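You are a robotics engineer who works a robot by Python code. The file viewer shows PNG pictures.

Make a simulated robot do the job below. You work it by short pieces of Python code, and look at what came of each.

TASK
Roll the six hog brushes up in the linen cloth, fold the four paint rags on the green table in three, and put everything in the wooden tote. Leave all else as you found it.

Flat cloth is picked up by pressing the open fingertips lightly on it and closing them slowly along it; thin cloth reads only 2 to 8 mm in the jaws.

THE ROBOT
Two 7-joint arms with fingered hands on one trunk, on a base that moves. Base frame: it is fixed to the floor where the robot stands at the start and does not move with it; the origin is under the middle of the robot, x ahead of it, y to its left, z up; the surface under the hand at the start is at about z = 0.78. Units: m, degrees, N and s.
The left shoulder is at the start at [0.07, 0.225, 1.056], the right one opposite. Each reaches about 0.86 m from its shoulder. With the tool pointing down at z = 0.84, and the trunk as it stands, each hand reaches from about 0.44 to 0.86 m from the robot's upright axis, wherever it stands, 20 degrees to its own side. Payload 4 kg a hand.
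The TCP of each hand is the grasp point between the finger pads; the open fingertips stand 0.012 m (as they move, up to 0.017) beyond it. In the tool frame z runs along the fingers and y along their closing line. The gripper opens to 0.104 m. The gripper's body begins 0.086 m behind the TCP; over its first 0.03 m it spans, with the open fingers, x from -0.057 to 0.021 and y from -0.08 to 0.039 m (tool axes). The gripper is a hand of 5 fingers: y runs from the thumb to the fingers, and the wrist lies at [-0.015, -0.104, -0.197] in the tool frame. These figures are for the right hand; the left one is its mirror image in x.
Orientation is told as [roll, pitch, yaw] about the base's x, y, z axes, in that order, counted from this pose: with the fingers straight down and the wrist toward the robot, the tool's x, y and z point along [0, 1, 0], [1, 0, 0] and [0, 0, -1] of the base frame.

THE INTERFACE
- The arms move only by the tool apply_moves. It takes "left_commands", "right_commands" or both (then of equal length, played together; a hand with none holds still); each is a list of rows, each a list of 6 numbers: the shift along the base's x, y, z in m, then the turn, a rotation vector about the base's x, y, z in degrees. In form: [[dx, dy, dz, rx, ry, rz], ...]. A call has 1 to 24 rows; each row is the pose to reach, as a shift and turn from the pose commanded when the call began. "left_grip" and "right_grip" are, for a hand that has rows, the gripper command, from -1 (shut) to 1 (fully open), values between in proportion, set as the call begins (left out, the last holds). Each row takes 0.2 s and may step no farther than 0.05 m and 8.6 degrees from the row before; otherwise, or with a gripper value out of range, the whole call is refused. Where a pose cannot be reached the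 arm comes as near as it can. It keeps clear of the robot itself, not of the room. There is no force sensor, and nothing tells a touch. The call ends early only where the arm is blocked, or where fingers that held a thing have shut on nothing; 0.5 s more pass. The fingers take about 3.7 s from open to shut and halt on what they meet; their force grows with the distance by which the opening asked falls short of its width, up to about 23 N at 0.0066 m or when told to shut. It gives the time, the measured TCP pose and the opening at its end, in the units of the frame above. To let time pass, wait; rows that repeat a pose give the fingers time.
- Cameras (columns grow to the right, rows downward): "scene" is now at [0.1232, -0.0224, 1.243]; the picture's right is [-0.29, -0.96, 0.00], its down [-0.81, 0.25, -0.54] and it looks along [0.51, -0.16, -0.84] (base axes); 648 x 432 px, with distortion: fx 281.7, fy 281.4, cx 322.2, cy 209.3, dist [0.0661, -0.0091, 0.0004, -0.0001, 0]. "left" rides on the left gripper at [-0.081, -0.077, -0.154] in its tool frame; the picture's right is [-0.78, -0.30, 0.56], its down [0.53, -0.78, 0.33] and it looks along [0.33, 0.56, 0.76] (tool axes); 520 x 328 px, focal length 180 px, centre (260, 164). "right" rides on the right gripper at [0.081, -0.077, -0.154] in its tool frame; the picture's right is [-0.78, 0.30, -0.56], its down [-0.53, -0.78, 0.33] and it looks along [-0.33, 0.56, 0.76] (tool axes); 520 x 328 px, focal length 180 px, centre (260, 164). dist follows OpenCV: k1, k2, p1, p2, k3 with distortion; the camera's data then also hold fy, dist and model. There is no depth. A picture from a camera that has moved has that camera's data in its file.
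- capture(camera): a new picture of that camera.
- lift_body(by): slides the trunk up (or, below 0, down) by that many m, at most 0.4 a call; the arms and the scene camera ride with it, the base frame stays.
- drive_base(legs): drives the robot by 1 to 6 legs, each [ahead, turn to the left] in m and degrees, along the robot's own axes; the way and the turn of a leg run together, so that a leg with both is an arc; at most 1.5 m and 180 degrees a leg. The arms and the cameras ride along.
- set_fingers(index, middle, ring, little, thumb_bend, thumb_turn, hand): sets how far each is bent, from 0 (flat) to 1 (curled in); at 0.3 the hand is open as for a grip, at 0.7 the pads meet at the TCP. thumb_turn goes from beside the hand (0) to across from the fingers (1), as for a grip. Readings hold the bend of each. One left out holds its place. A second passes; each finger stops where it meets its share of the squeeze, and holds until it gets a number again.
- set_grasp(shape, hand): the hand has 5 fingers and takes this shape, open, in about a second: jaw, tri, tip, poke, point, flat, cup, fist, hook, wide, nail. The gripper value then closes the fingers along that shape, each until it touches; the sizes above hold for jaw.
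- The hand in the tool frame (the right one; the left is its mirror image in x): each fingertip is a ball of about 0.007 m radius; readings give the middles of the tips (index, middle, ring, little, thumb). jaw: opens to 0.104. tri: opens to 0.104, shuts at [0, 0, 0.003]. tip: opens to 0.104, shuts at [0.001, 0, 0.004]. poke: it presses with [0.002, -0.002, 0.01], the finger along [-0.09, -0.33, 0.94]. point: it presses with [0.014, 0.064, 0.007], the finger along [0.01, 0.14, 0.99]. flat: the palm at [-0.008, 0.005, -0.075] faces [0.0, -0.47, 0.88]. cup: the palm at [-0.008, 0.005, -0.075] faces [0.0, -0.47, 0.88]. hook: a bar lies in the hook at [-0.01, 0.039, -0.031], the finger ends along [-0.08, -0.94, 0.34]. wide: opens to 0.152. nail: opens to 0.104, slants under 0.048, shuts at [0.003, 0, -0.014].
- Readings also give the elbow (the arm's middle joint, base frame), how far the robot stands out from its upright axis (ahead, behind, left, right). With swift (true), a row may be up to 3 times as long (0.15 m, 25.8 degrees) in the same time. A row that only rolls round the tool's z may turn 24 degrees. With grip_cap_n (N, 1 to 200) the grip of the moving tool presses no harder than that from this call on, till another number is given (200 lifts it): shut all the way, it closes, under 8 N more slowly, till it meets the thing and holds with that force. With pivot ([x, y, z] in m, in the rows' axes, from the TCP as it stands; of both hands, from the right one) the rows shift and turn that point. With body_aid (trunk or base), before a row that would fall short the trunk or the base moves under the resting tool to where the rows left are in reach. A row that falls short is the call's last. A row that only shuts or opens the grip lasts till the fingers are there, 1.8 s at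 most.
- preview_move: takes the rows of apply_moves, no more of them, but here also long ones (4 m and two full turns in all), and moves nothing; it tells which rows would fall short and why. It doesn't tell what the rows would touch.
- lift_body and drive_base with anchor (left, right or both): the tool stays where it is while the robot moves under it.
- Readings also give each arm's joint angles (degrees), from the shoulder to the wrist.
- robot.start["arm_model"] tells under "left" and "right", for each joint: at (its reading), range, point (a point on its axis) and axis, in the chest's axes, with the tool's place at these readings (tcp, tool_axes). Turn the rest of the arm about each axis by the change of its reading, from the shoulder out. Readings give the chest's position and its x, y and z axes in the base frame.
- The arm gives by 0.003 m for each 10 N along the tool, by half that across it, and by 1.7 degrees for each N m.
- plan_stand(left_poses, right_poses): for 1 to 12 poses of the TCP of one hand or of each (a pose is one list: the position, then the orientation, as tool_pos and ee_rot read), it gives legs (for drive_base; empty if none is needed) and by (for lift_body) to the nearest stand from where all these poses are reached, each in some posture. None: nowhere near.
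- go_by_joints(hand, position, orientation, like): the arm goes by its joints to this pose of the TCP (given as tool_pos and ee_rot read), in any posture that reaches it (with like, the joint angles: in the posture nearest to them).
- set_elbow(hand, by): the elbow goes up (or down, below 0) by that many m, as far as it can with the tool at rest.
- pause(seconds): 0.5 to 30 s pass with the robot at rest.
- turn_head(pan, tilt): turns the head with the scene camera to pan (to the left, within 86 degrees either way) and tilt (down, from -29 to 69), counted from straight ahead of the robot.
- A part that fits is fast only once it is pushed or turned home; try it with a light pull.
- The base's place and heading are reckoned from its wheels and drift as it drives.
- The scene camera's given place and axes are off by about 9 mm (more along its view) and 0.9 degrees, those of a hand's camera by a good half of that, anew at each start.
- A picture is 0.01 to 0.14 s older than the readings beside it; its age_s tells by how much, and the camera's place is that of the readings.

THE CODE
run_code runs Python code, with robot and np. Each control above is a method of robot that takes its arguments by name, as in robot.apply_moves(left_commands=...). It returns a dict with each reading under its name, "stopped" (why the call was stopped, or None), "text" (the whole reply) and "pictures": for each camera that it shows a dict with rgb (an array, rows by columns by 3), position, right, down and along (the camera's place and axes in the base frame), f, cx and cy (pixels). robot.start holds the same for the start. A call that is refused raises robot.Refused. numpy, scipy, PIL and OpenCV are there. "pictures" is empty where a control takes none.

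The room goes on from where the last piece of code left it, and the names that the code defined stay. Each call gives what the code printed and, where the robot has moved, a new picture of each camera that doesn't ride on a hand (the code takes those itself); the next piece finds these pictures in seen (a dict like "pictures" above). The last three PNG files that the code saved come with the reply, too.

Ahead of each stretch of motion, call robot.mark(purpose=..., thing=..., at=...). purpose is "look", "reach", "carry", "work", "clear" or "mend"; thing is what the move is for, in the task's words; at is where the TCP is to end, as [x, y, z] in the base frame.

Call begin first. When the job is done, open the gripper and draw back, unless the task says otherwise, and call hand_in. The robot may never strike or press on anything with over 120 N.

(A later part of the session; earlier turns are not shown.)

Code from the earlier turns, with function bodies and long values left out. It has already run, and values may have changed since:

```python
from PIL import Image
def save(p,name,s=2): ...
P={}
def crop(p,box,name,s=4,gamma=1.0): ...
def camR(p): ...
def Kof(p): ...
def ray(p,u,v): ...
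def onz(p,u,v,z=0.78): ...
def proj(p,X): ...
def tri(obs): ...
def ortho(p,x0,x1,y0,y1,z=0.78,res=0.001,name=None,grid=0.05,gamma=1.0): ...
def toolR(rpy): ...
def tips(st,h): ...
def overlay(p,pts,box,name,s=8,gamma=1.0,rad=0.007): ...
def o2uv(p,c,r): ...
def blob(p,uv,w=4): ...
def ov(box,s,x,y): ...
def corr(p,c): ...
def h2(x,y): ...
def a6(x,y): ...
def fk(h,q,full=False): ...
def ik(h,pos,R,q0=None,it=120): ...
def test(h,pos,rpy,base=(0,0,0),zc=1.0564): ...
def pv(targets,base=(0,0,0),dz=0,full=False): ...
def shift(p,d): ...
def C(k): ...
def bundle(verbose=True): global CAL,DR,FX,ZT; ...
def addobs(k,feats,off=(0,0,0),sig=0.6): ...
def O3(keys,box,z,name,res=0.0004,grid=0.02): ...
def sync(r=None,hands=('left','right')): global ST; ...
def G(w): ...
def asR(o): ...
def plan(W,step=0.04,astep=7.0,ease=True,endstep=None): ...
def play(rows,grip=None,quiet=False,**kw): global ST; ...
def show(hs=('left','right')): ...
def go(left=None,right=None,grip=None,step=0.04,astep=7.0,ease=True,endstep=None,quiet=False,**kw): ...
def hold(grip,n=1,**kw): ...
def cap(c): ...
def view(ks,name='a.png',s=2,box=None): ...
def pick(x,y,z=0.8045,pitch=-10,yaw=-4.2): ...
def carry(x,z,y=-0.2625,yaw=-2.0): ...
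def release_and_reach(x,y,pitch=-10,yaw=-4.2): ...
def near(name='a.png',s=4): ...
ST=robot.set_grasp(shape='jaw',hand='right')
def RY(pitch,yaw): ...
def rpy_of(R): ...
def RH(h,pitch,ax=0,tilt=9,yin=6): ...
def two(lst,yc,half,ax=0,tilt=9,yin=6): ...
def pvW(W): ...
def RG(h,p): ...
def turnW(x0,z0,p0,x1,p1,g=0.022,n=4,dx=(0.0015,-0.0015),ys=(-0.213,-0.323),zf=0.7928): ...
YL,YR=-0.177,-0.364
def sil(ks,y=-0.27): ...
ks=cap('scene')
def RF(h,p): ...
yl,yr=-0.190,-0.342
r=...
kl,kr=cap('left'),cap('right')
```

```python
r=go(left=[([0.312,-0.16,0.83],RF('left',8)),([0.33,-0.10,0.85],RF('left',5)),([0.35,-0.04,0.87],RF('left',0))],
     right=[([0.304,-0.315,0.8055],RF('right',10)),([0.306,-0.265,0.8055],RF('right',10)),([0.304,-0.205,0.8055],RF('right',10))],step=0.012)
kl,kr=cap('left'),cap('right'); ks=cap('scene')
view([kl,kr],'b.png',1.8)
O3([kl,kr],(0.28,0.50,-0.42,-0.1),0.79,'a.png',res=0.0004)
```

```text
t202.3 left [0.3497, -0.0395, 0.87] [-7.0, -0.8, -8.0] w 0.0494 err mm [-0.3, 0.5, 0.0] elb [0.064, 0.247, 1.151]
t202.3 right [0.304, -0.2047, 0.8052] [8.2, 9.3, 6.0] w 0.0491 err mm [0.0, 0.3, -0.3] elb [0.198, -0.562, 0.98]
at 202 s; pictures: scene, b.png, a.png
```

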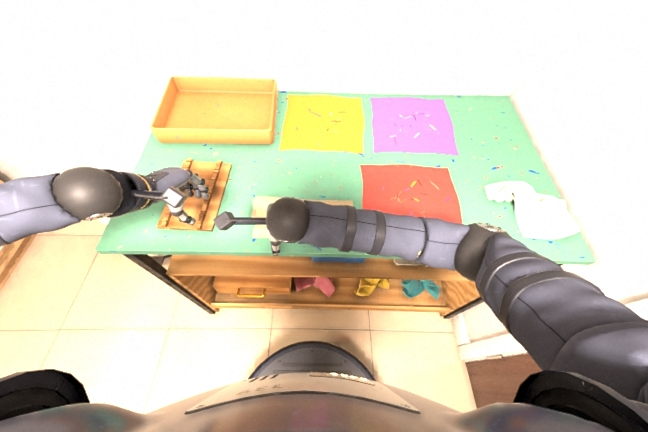

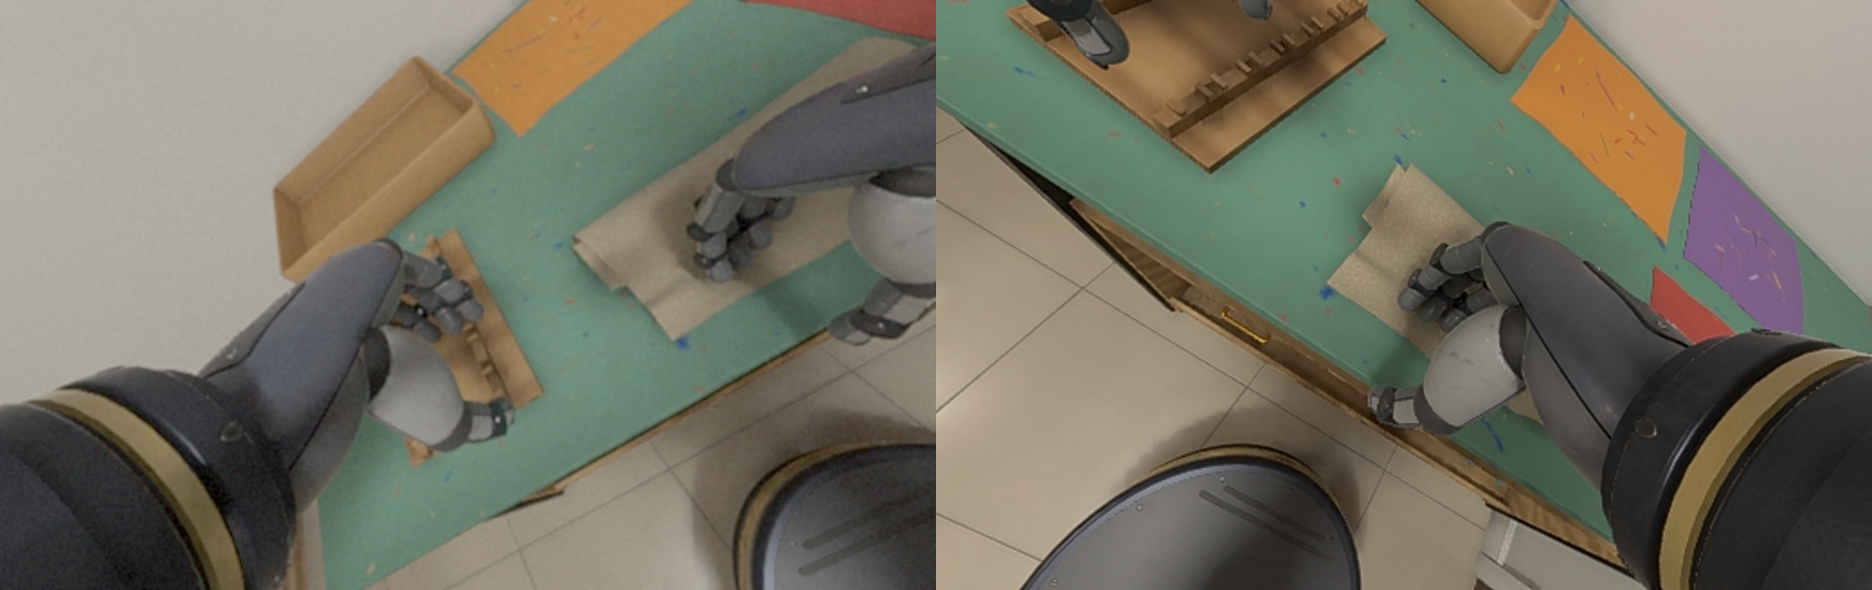

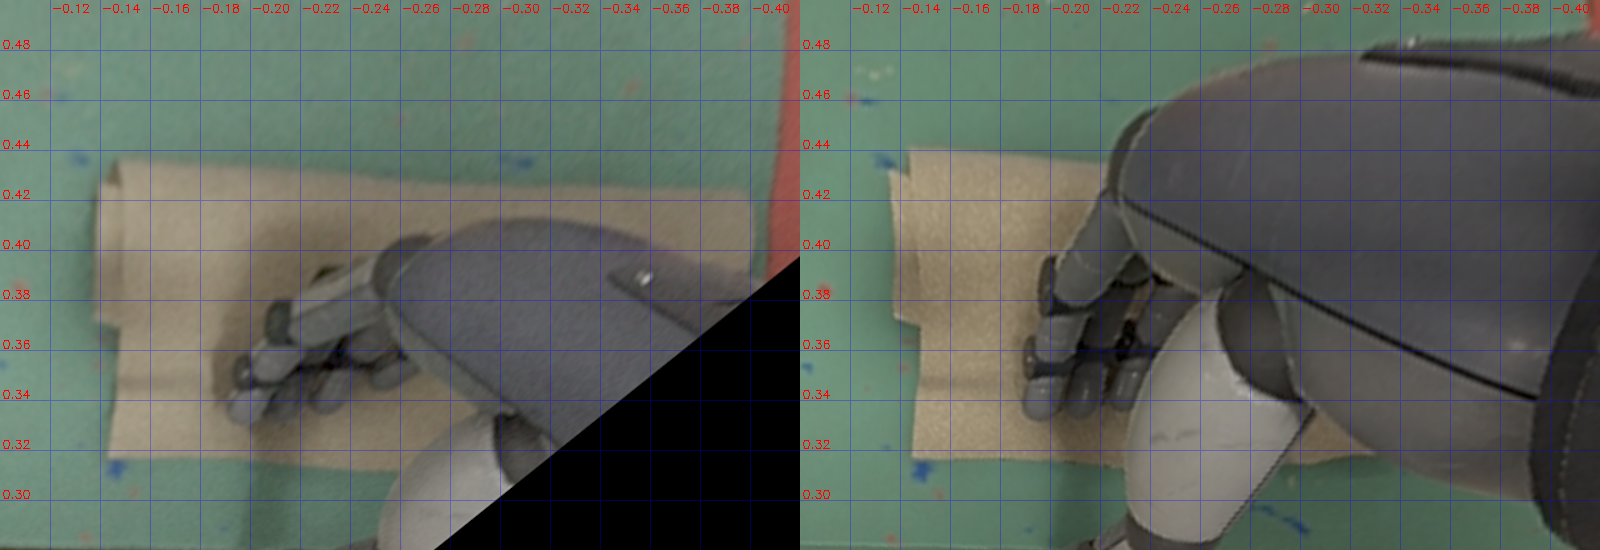

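```python
a=overlay(P[kl],[],(305,105,395,200),None,10,0.55); b=overlay(P[kr],[],(205,80,295,175),None,10,0.6)
Image.fromarray(np.hstack([a,b])).save('a.png')
print(C(kl)['position'],C(kr)['position'])
```

```text
[ 0.26261642 -0.08577117  1.03919803] [ 0.24361376 -0.1540337   0.98552228]
at 202 s; pictures: a.png
```

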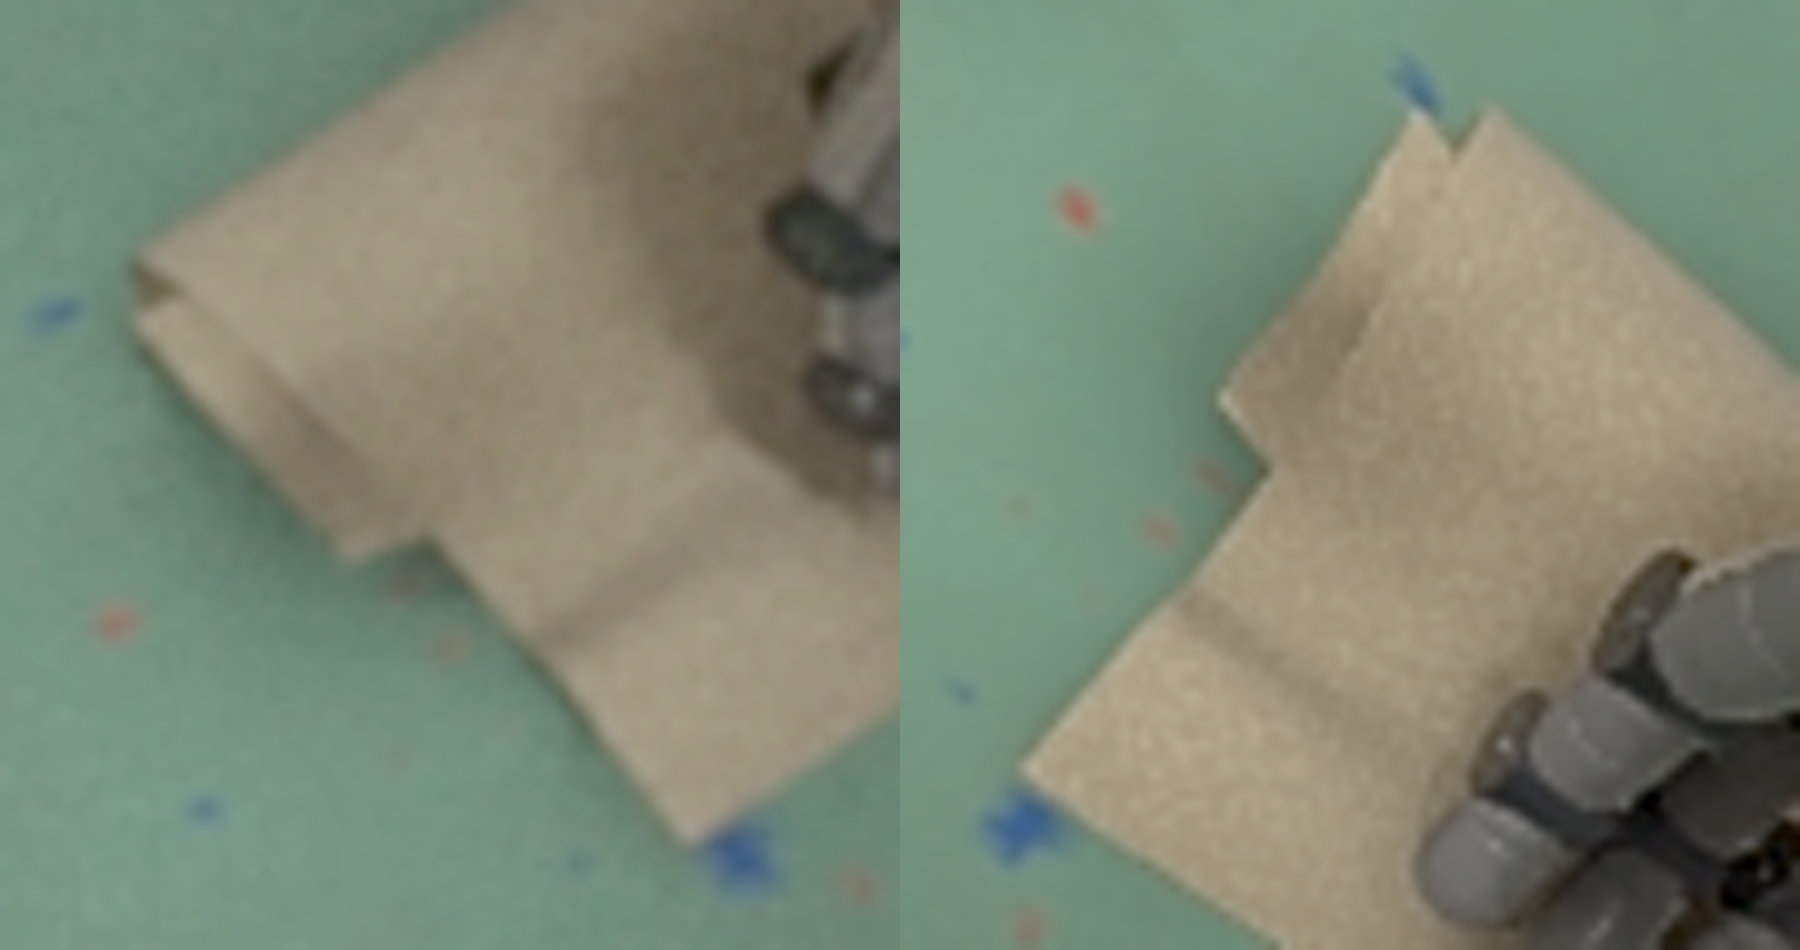

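```python
show()
ks=cap('scene'); kl=cap('left'); kr=cap('right')
print(ks,kl,kr)
view([ks],'s.png',2.5)
view([kl,kr],'h.png',1.8)
```

```text
t202.3 left [0.3497, -0.0395, 0.87] [-7.0, -0.8, -8.0] w 0.0494 err mm [-0.3, 0.5, 0.0] elb [0.064, 0.247, 1.151]
t202.3 right [0.304, -0.2047, 0.8052] [8.2, 9.3, 6.0] w 0.0491 err mm [0.0, 0.3, -0.3] elb [0.198, -0.562, 0.98]
scene119 left120 right121
at 202 s; pictures: s.png, h.png
```

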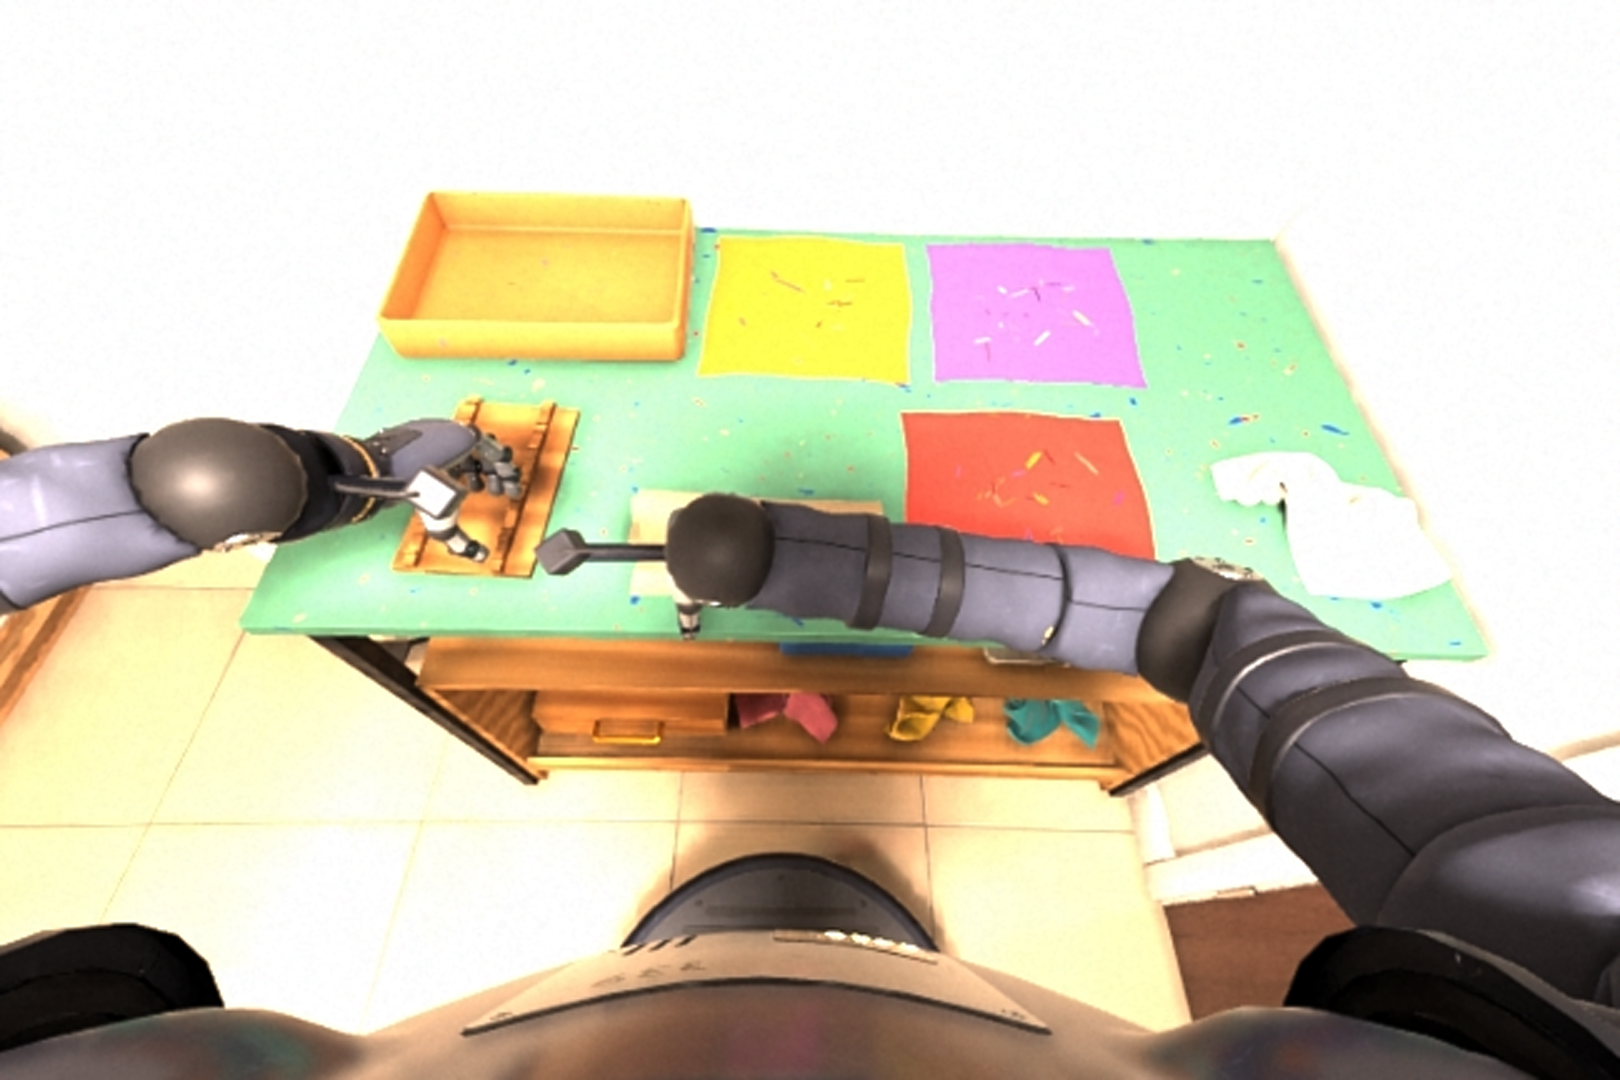

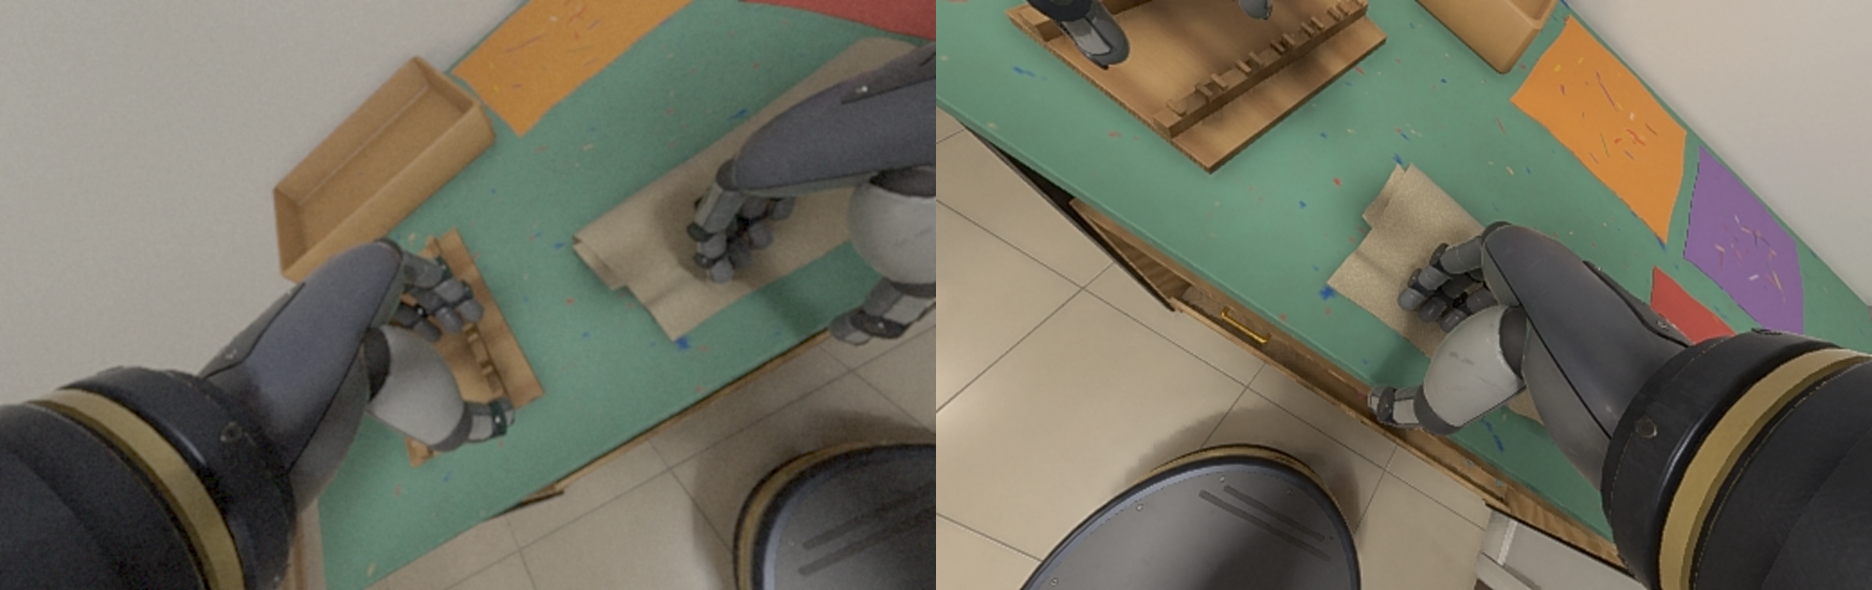

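```python
a=overlay(P[kl],[],(300,100,420,210),None,8,0.6); b=overlay(P[kr],[],(200,75,320,185),None,8,0.75)
Image.fromarray(np.hstack([a,b])[:,:1900]).save('a.png')
O3([ks,kl,kr],(0.29,0.47,-0.33,-0.11),0.79,'b.png',res=0.0004)
print({k:v for k,v in ST.items() if k not in('text','pictures')})
```

```text
{'stopped': None, 'time': 202.3, 'left_tool_pos': [0.3497, -0.0395, 0.87], 'left_ee_rot': [-7.0, -0.8, -8.0], 'left_grip_width': 0.0494, 'left_shape': 'jaw', 'left_bend': [0.51, 0.51, 0.51, 0.51, 0.51, 1.0], 'left_fingertips': [[-0.0063, 0.033, 0.0044], [0.0112, 0.0317, 0.0038], [0.0273, 0.0319, -0.0003], [0.0431, 0.0345, -0.0117], [-0.0001, -0.0333, 0.003]], 'left_joint angles': [58.2, 74.4, -84.8, 126.2, 36.2, -47.4, 65.4], 'left_elbow': [0.064, 0.247, 1.151], 'right_tool_pos': [0.304, -0.2047, 0.8052], 'right_ee_rot': [8.2, 9.3, 6.0], 'right_grip_width': 0.0491, 'right_shape': 'jaw', 'right_bend': [0.51, 0.51, 0.51, 0.51, 0.51, 1.0], 'right_fingertips': [[0.0062, 0.0321, 0.0044], [-0.0111, 0.0322, 0.0043], [-0.0274, 0.0328, 0.001], [-0.0427, 0.0348, -0.0119], [-0.0001, -0.0333, 0.0033]], 'right_joint angles': [45.8, 11.1, -81.0, 104.2, 21.4, -86.2, 81.7], 'right_elbow': [0.198, -0.562, 0.98], "left joints allow a turn about the tool's z of": [20.0, -120.0], "right joints allow a turn about the tool's z of": [100.0, -230.0], 'trunk travel left (down, up)': [-0.702, 0.238], 'robot x, y, heading': [-0.1042, -0.2879, -0.6], 'stands out': [0.52, 0.27, 0.61, 0.33], 'chest position': [-0.1056, -0.288, 1.2065], 'chest axes': [[0.9999, -0.0133, -0.0001], [0.0133, 0.9999, -0.0004], [0.0001, 0.0004, 1.0]], 'head pan, tilt': [0.1, 58.1]}
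at 202 s; pictures: a.png, b.png
```

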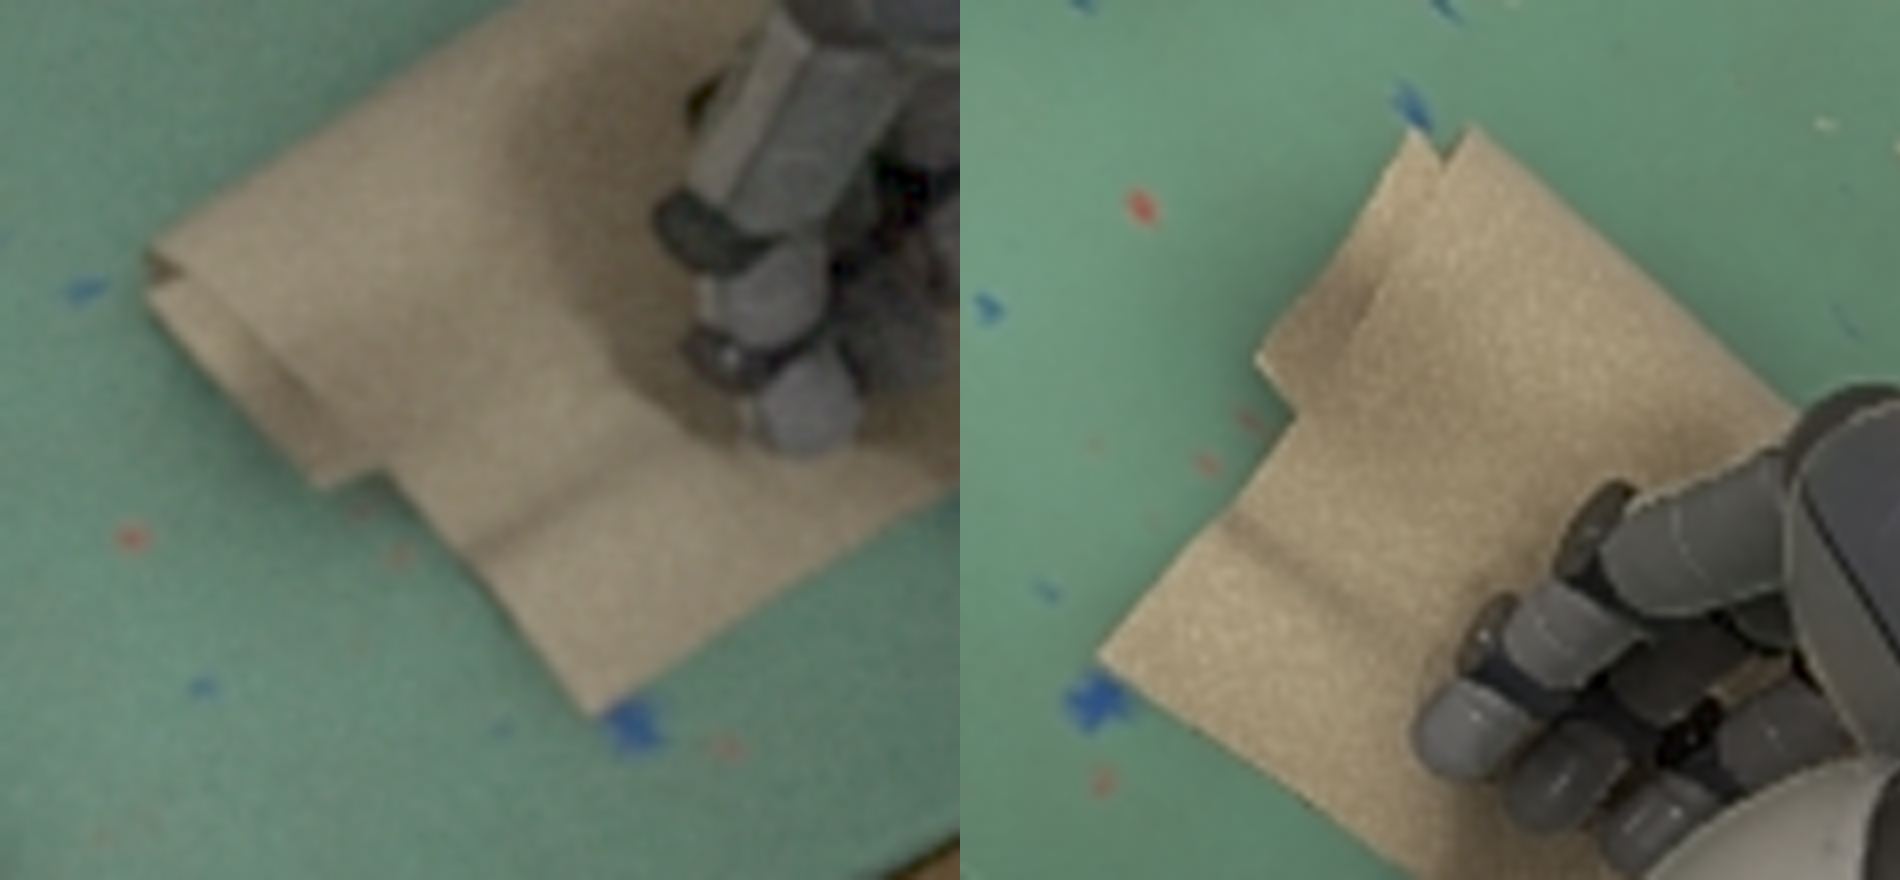

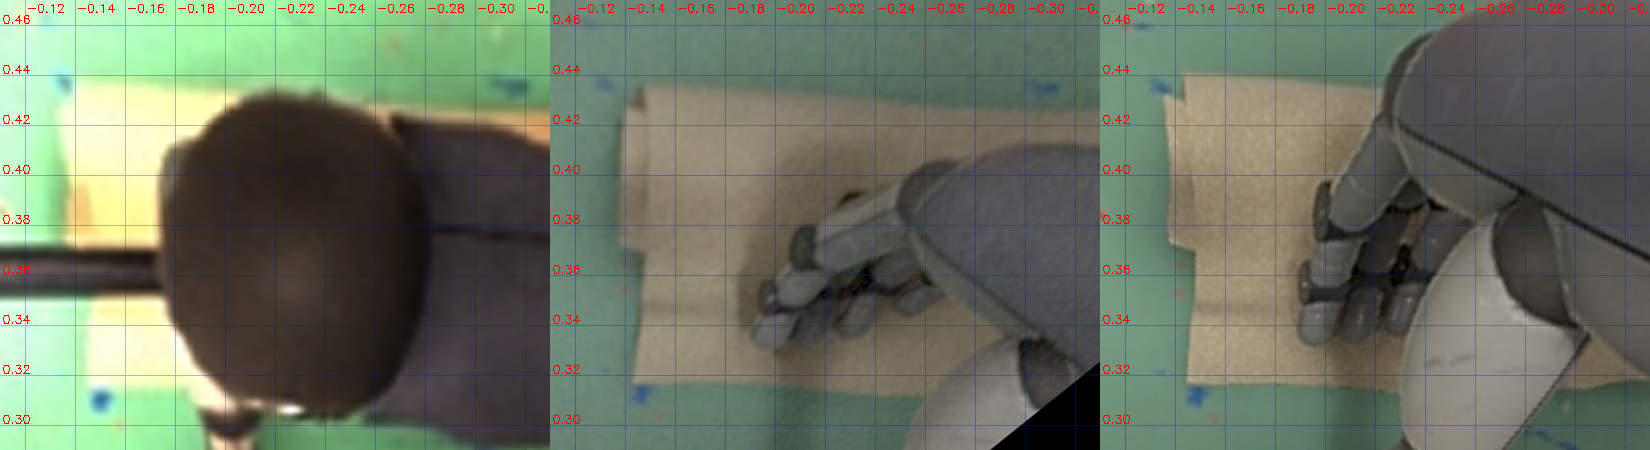

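```python
W={'right':[([0.397,-0.258,0.795],toolR([0,0,0])),([0.39,-0.258,0.84],toolR([0,-35,0])),([0.35,-0.258,0.81],toolR([0,-20,0])),([0.35,-0.258,0.797],toolR([0,10,0]))]}
print(pvW(W))
robot.mark(purpose='reach',thing='linen cloth rolled round the hog brushes',at=[0.397,-0.258,0.795])
go(right=[([0.312,-0.212,0.826],RF('right',7)),([0.36,-0.24,0.838],toolR([2,2,1])),([0.397,-0.258,0.828],toolR([0,0,0]))],grip={'right':G(0.078)},step=0.03)
ks,kl,kr=cap('scene'),cap('left'),cap('right')
O3([ks,kl,kr],(0.29,0.47,-0.42,-0.11),0.79,'b.png',res=0.0005)
view([kl,kr],'h.png',1.8)
print(tips(ST,'right').round(4))
```

```text
every row is in reach
t204.1 right [0.3972, -0.2584, 0.8284] [-0.2, 0.1, 0.0] w 0.0784 err mm [0.2, -0.4, 0.4] elb [0.221, -0.575, 1.012]
[[ 0.4432 -0.2516  0.8242]
 [ 0.4439 -0.2681  0.8241]
 [ 0.444  -0.2867  0.8277]
 [ 0.4449 -0.3019  0.8427]
 [ 0.3503 -0.2581  0.8249]]
at 204 s; pictures: scene, b.png, h.png
```

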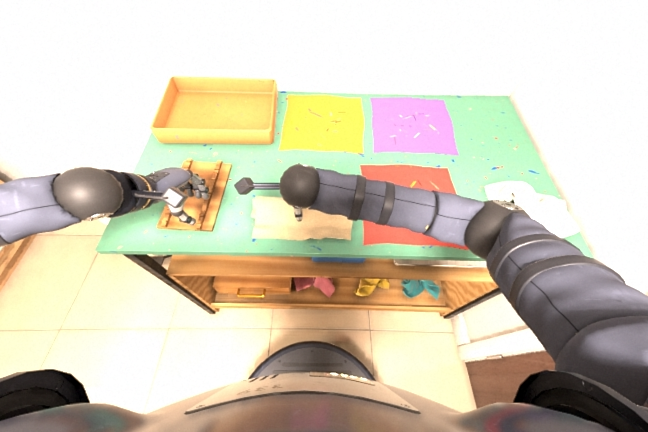

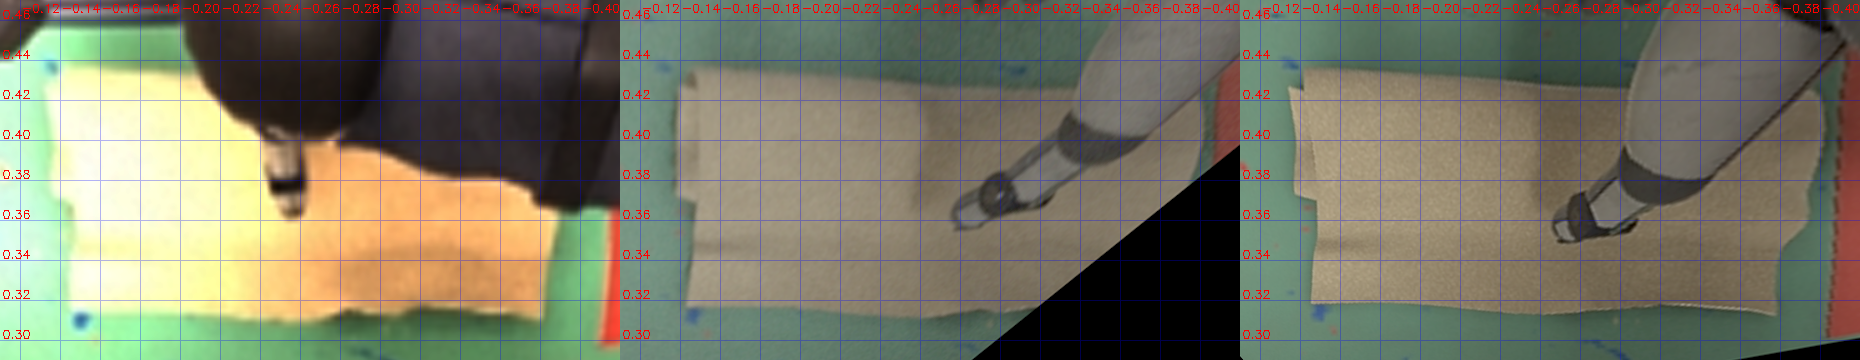

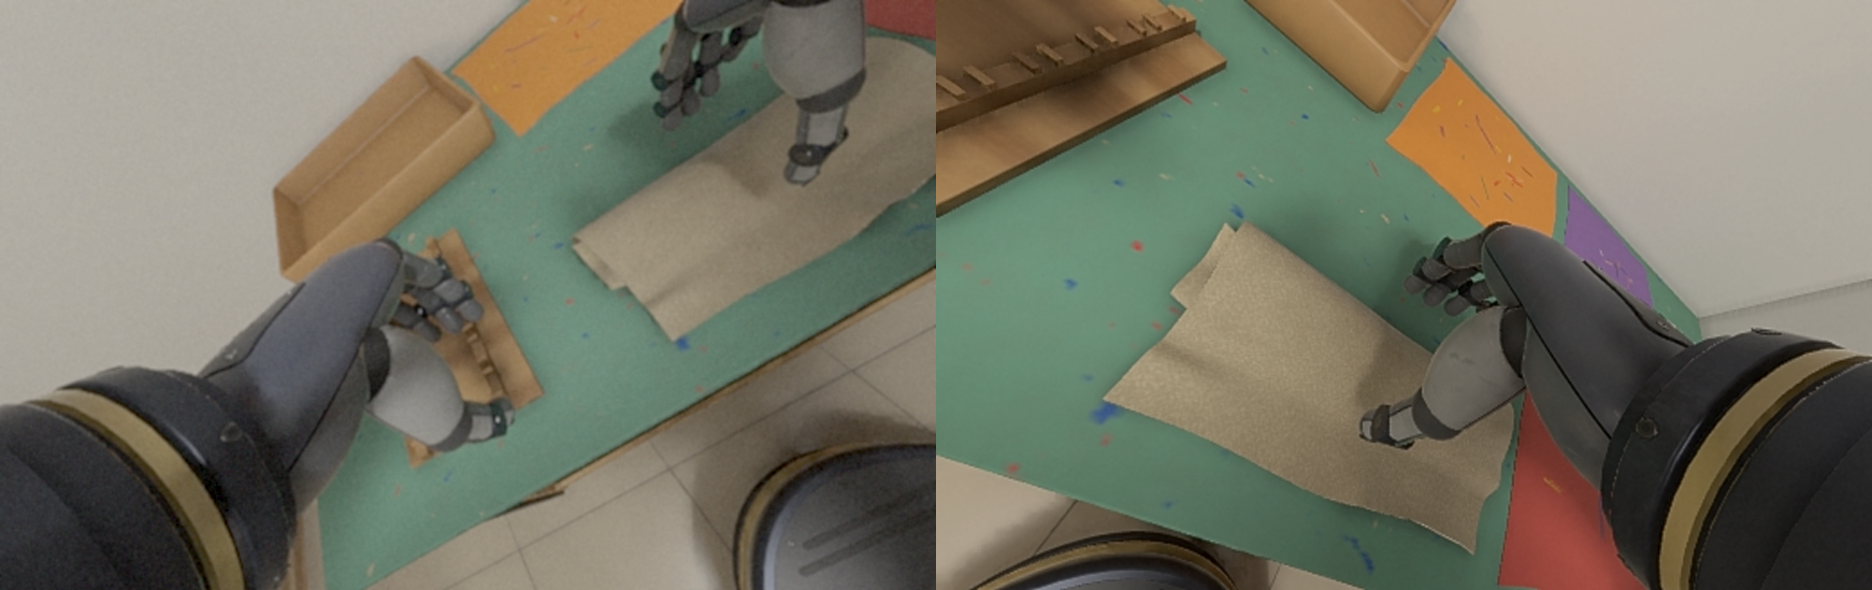

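```python
go(right=[([0.396,-0.258,0.7945],toolR([0,0,0]))],step=0.015,endstep=0.004)
robot.mark(purpose='work',thing='linen cloth rolled round the hog brushes',at=[0.396,-0.258,0.7945])
r=hold({'right':G(0.028)},n=6,grip_cap_n=5)
ks,kl,kr=cap('scene'),cap('left'),cap('right')
O3([ks,kl,kr],(0.29,0.47,-0.42,-0.11),0.79,'b.png',res=0.0005)
view([kl,kr],'h.png',1.8)
print(tips(ST,'right').round(4), ST['right_bend'])
```

```text
t205.3 right [0.3956, -0.2578, 0.7945] [-0.1, 0.1, 0.0] w 0.0784 err mm [-0.4, 0.2, 0.0] elb [0.211, -0.572, 0.998]
t207.4 right [0.396, -0.2575, 0.798] [-0.1, 0.1, 0.0] w 0.0346 err mm [0.0, 0.5, 3.5] elb [0.212, -0.572, 1.0]
[[ 0.4185 -0.2508  0.7932]
 [ 0.417  -0.2687  0.7944]
 [ 0.4128 -0.2855  0.7977]
 [ 0.414  -0.2992  0.8099]
 [ 0.3665 -0.2574  0.7946]] [0.59, 0.59, 0.63, 0.64, 0.55, 1.0]
at 208 s; pictures: scene, b.png, h.png
```

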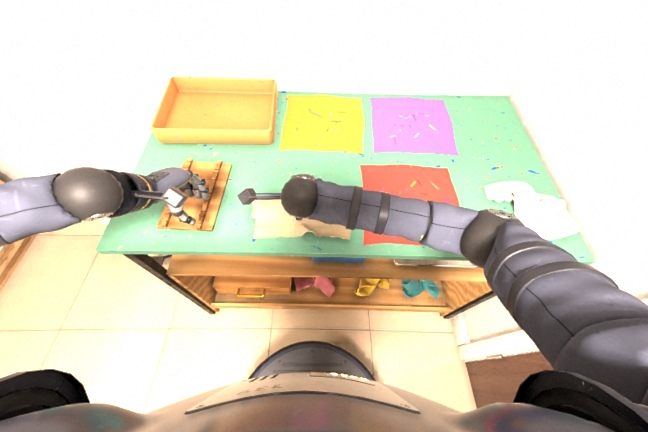

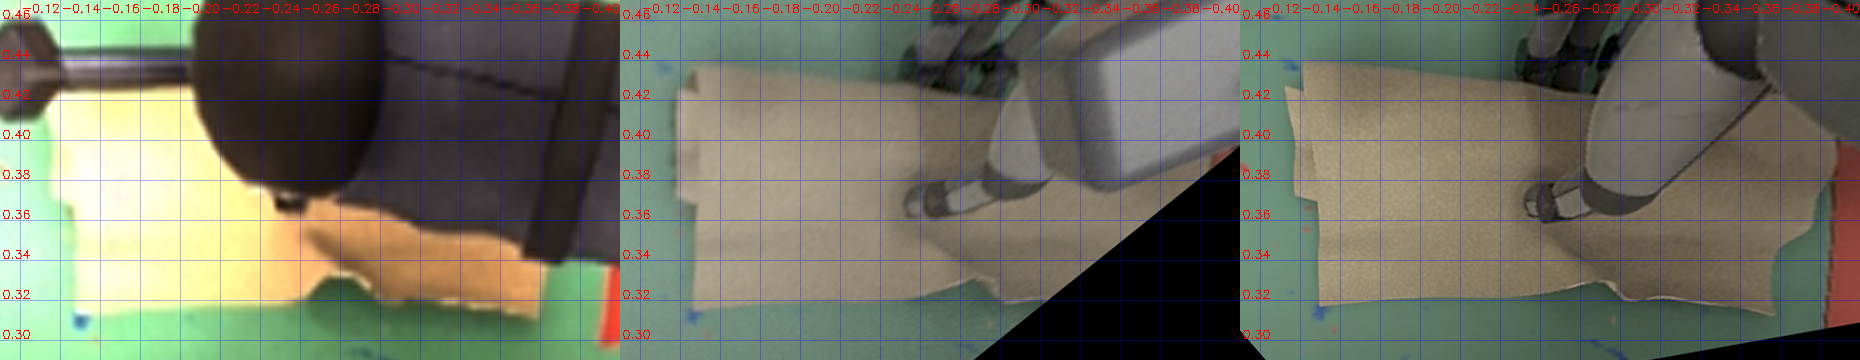

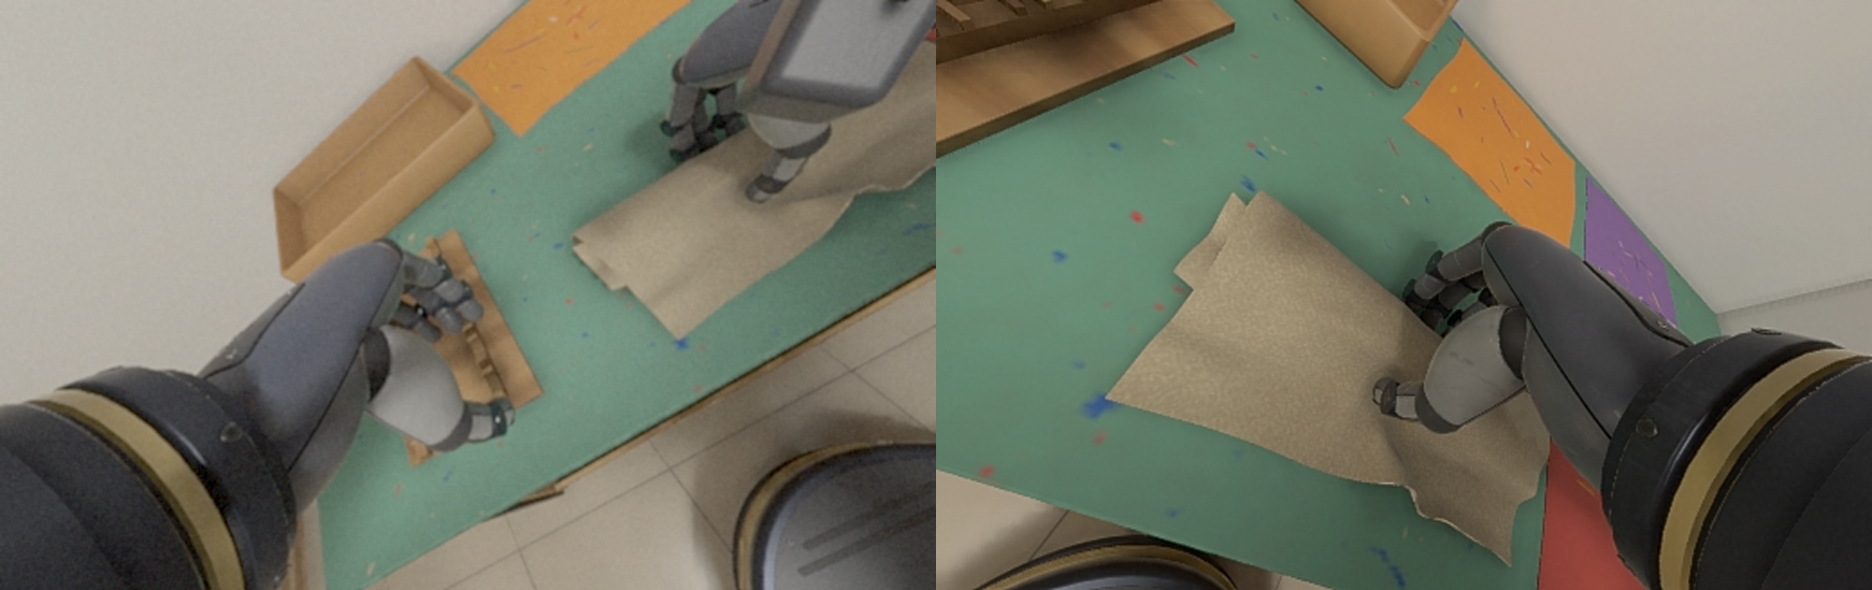

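```python
robot.mark(purpose='work',thing='linen cloth rolled round the hog brushes',at=[0.40,-0.258,0.825])
go(right=[([0.396,-0.258,0.805],toolR([0,-1,0])),([0.398,-0.258,0.822],toolR([0,-8,0]))],step=0.007,astep=3)
ks,kl,kr=cap('scene'),cap('left'),cap('right')
a=overlay(P[kl],[],(290,20,520,220),None,4,0.6); b=overlay(P[kr],[],(80,90,340,328),None,3.6,0.75)
H=max(a.shape[0],b.shape[0]); Image.fromarray(np.hstack([np.pad(i,((0,H-i.shape[0]),(0,0),(0,0))) for i in (a,b)])).save('a.png')
view([ks],'s.png',6,(220,150,400,270))
print(tips(ST,'right').round(4), ST['right_bend'])
```

```text
t209.4 right [0.398, -0.2577, 0.8217] [0.0, -8.1, 0.0] w 0.0205 err mm [0.0, 0.3, -0.3] elb [0.213, -0.579, 1.002]
[[ 0.4131 -0.2522  0.8196]
 [ 0.4147 -0.2678  0.8198]
 [ 0.4085 -0.2853  0.8236]
 [ 0.4091 -0.3005  0.8358]
 [ 0.3774 -0.258   0.816 ]] [0.64, 0.64, 0.67, 0.67, 0.6, 1.0]
at 210 s; pictures: scene, a.png, s.png
```

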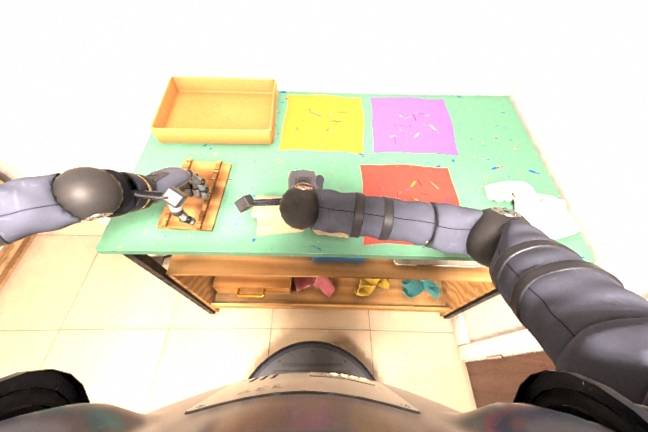

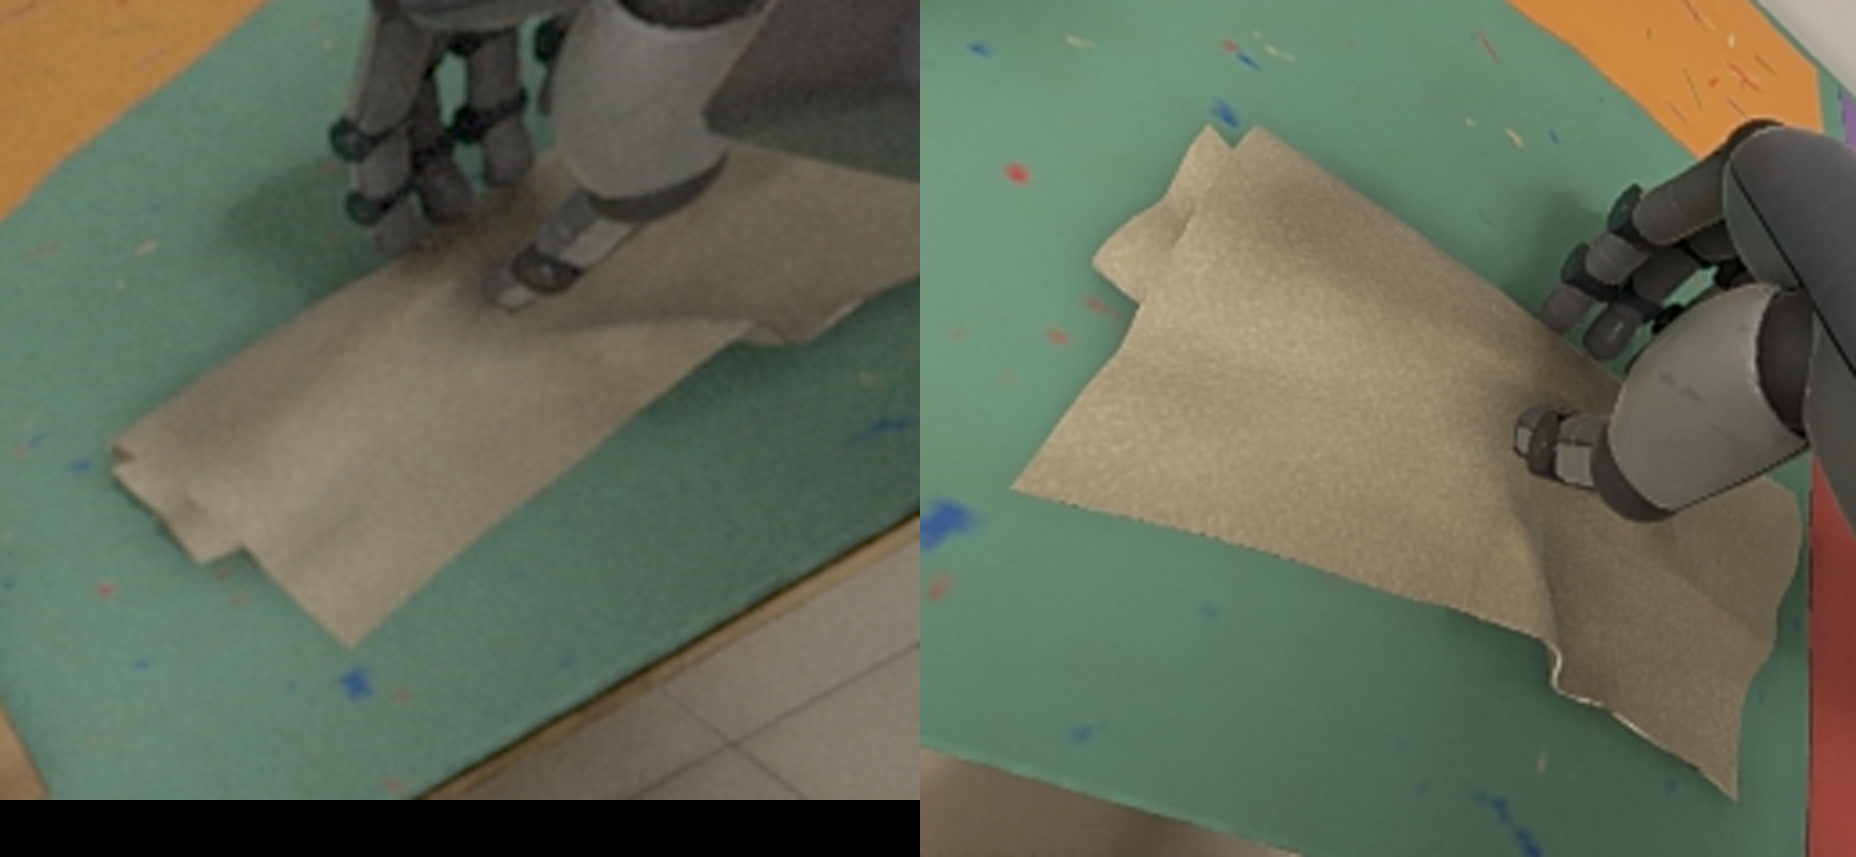

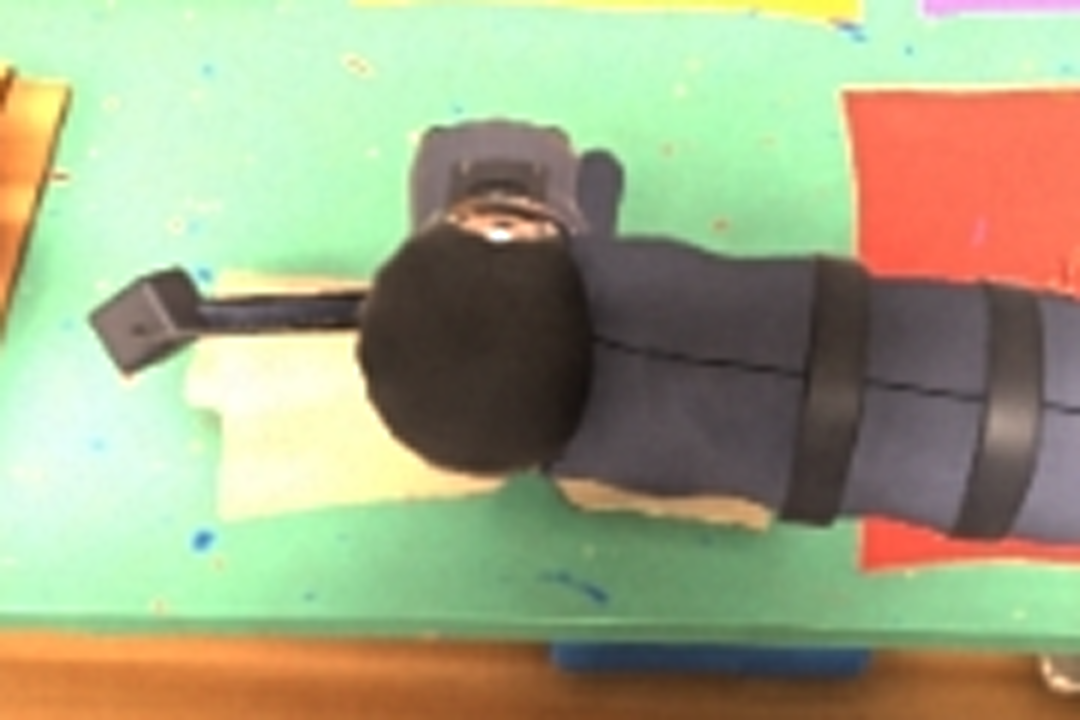

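```python
L,Rr=C(kl),C(kr)
for n,a,b in [('tail corner',(377.9,181.4),(105.5,225.2)),('rear fold',(340.4,160.4),(127.4,162.4)),('front outer',(317.6,130.9),(172.7,124.9)),('inner edge',(317.9,137.6),(160.5,124.4)),('buckle',(477.6,99.6),(256,271.6))]:
    print(n,tri([(L,*a),(Rr,*b)]))
T=tips(ST,'right')
a=overlay(L,T,(350,30,480,130),None,7,0.6); b=overlay(Rr,T,(200,130,330,230),None,7,0.75)
Image.fromarray(np.hstack([a,b])).save('a.png')
O3([ks,kl,kr],(0.29,0.47,-0.42,-0.11),0.80,'b.png',res=0.0005)
```

```text
tail corner (array([ 0.3237306 , -0.15523616,  0.78344159]), [array([-0.4, -0.3]), array([-0.4,  0.8])])
rear fold (array([ 0.3709003 , -0.13825046,  0.79488795]), [array([-0.5, -0.6]), array([-0.8,  1. ])])
front outer (array([ 0.43232356, -0.14480287,  0.79647282]), [array([-0.2, -0.5]), array([-0.6,  0.6])])
inner edge (array([ 0.41931105, -0.13707972,  0.8015502 ]), [array([-0.4, -0.9]), array([-1.2,  1. ])])
buckle (array([ 0.33116653, -0.28332449,  0.80653438]), [array([2. , 0.3]), array([-0.1, -1.8])])
at 210 s; pictures: a.png, b.png
```

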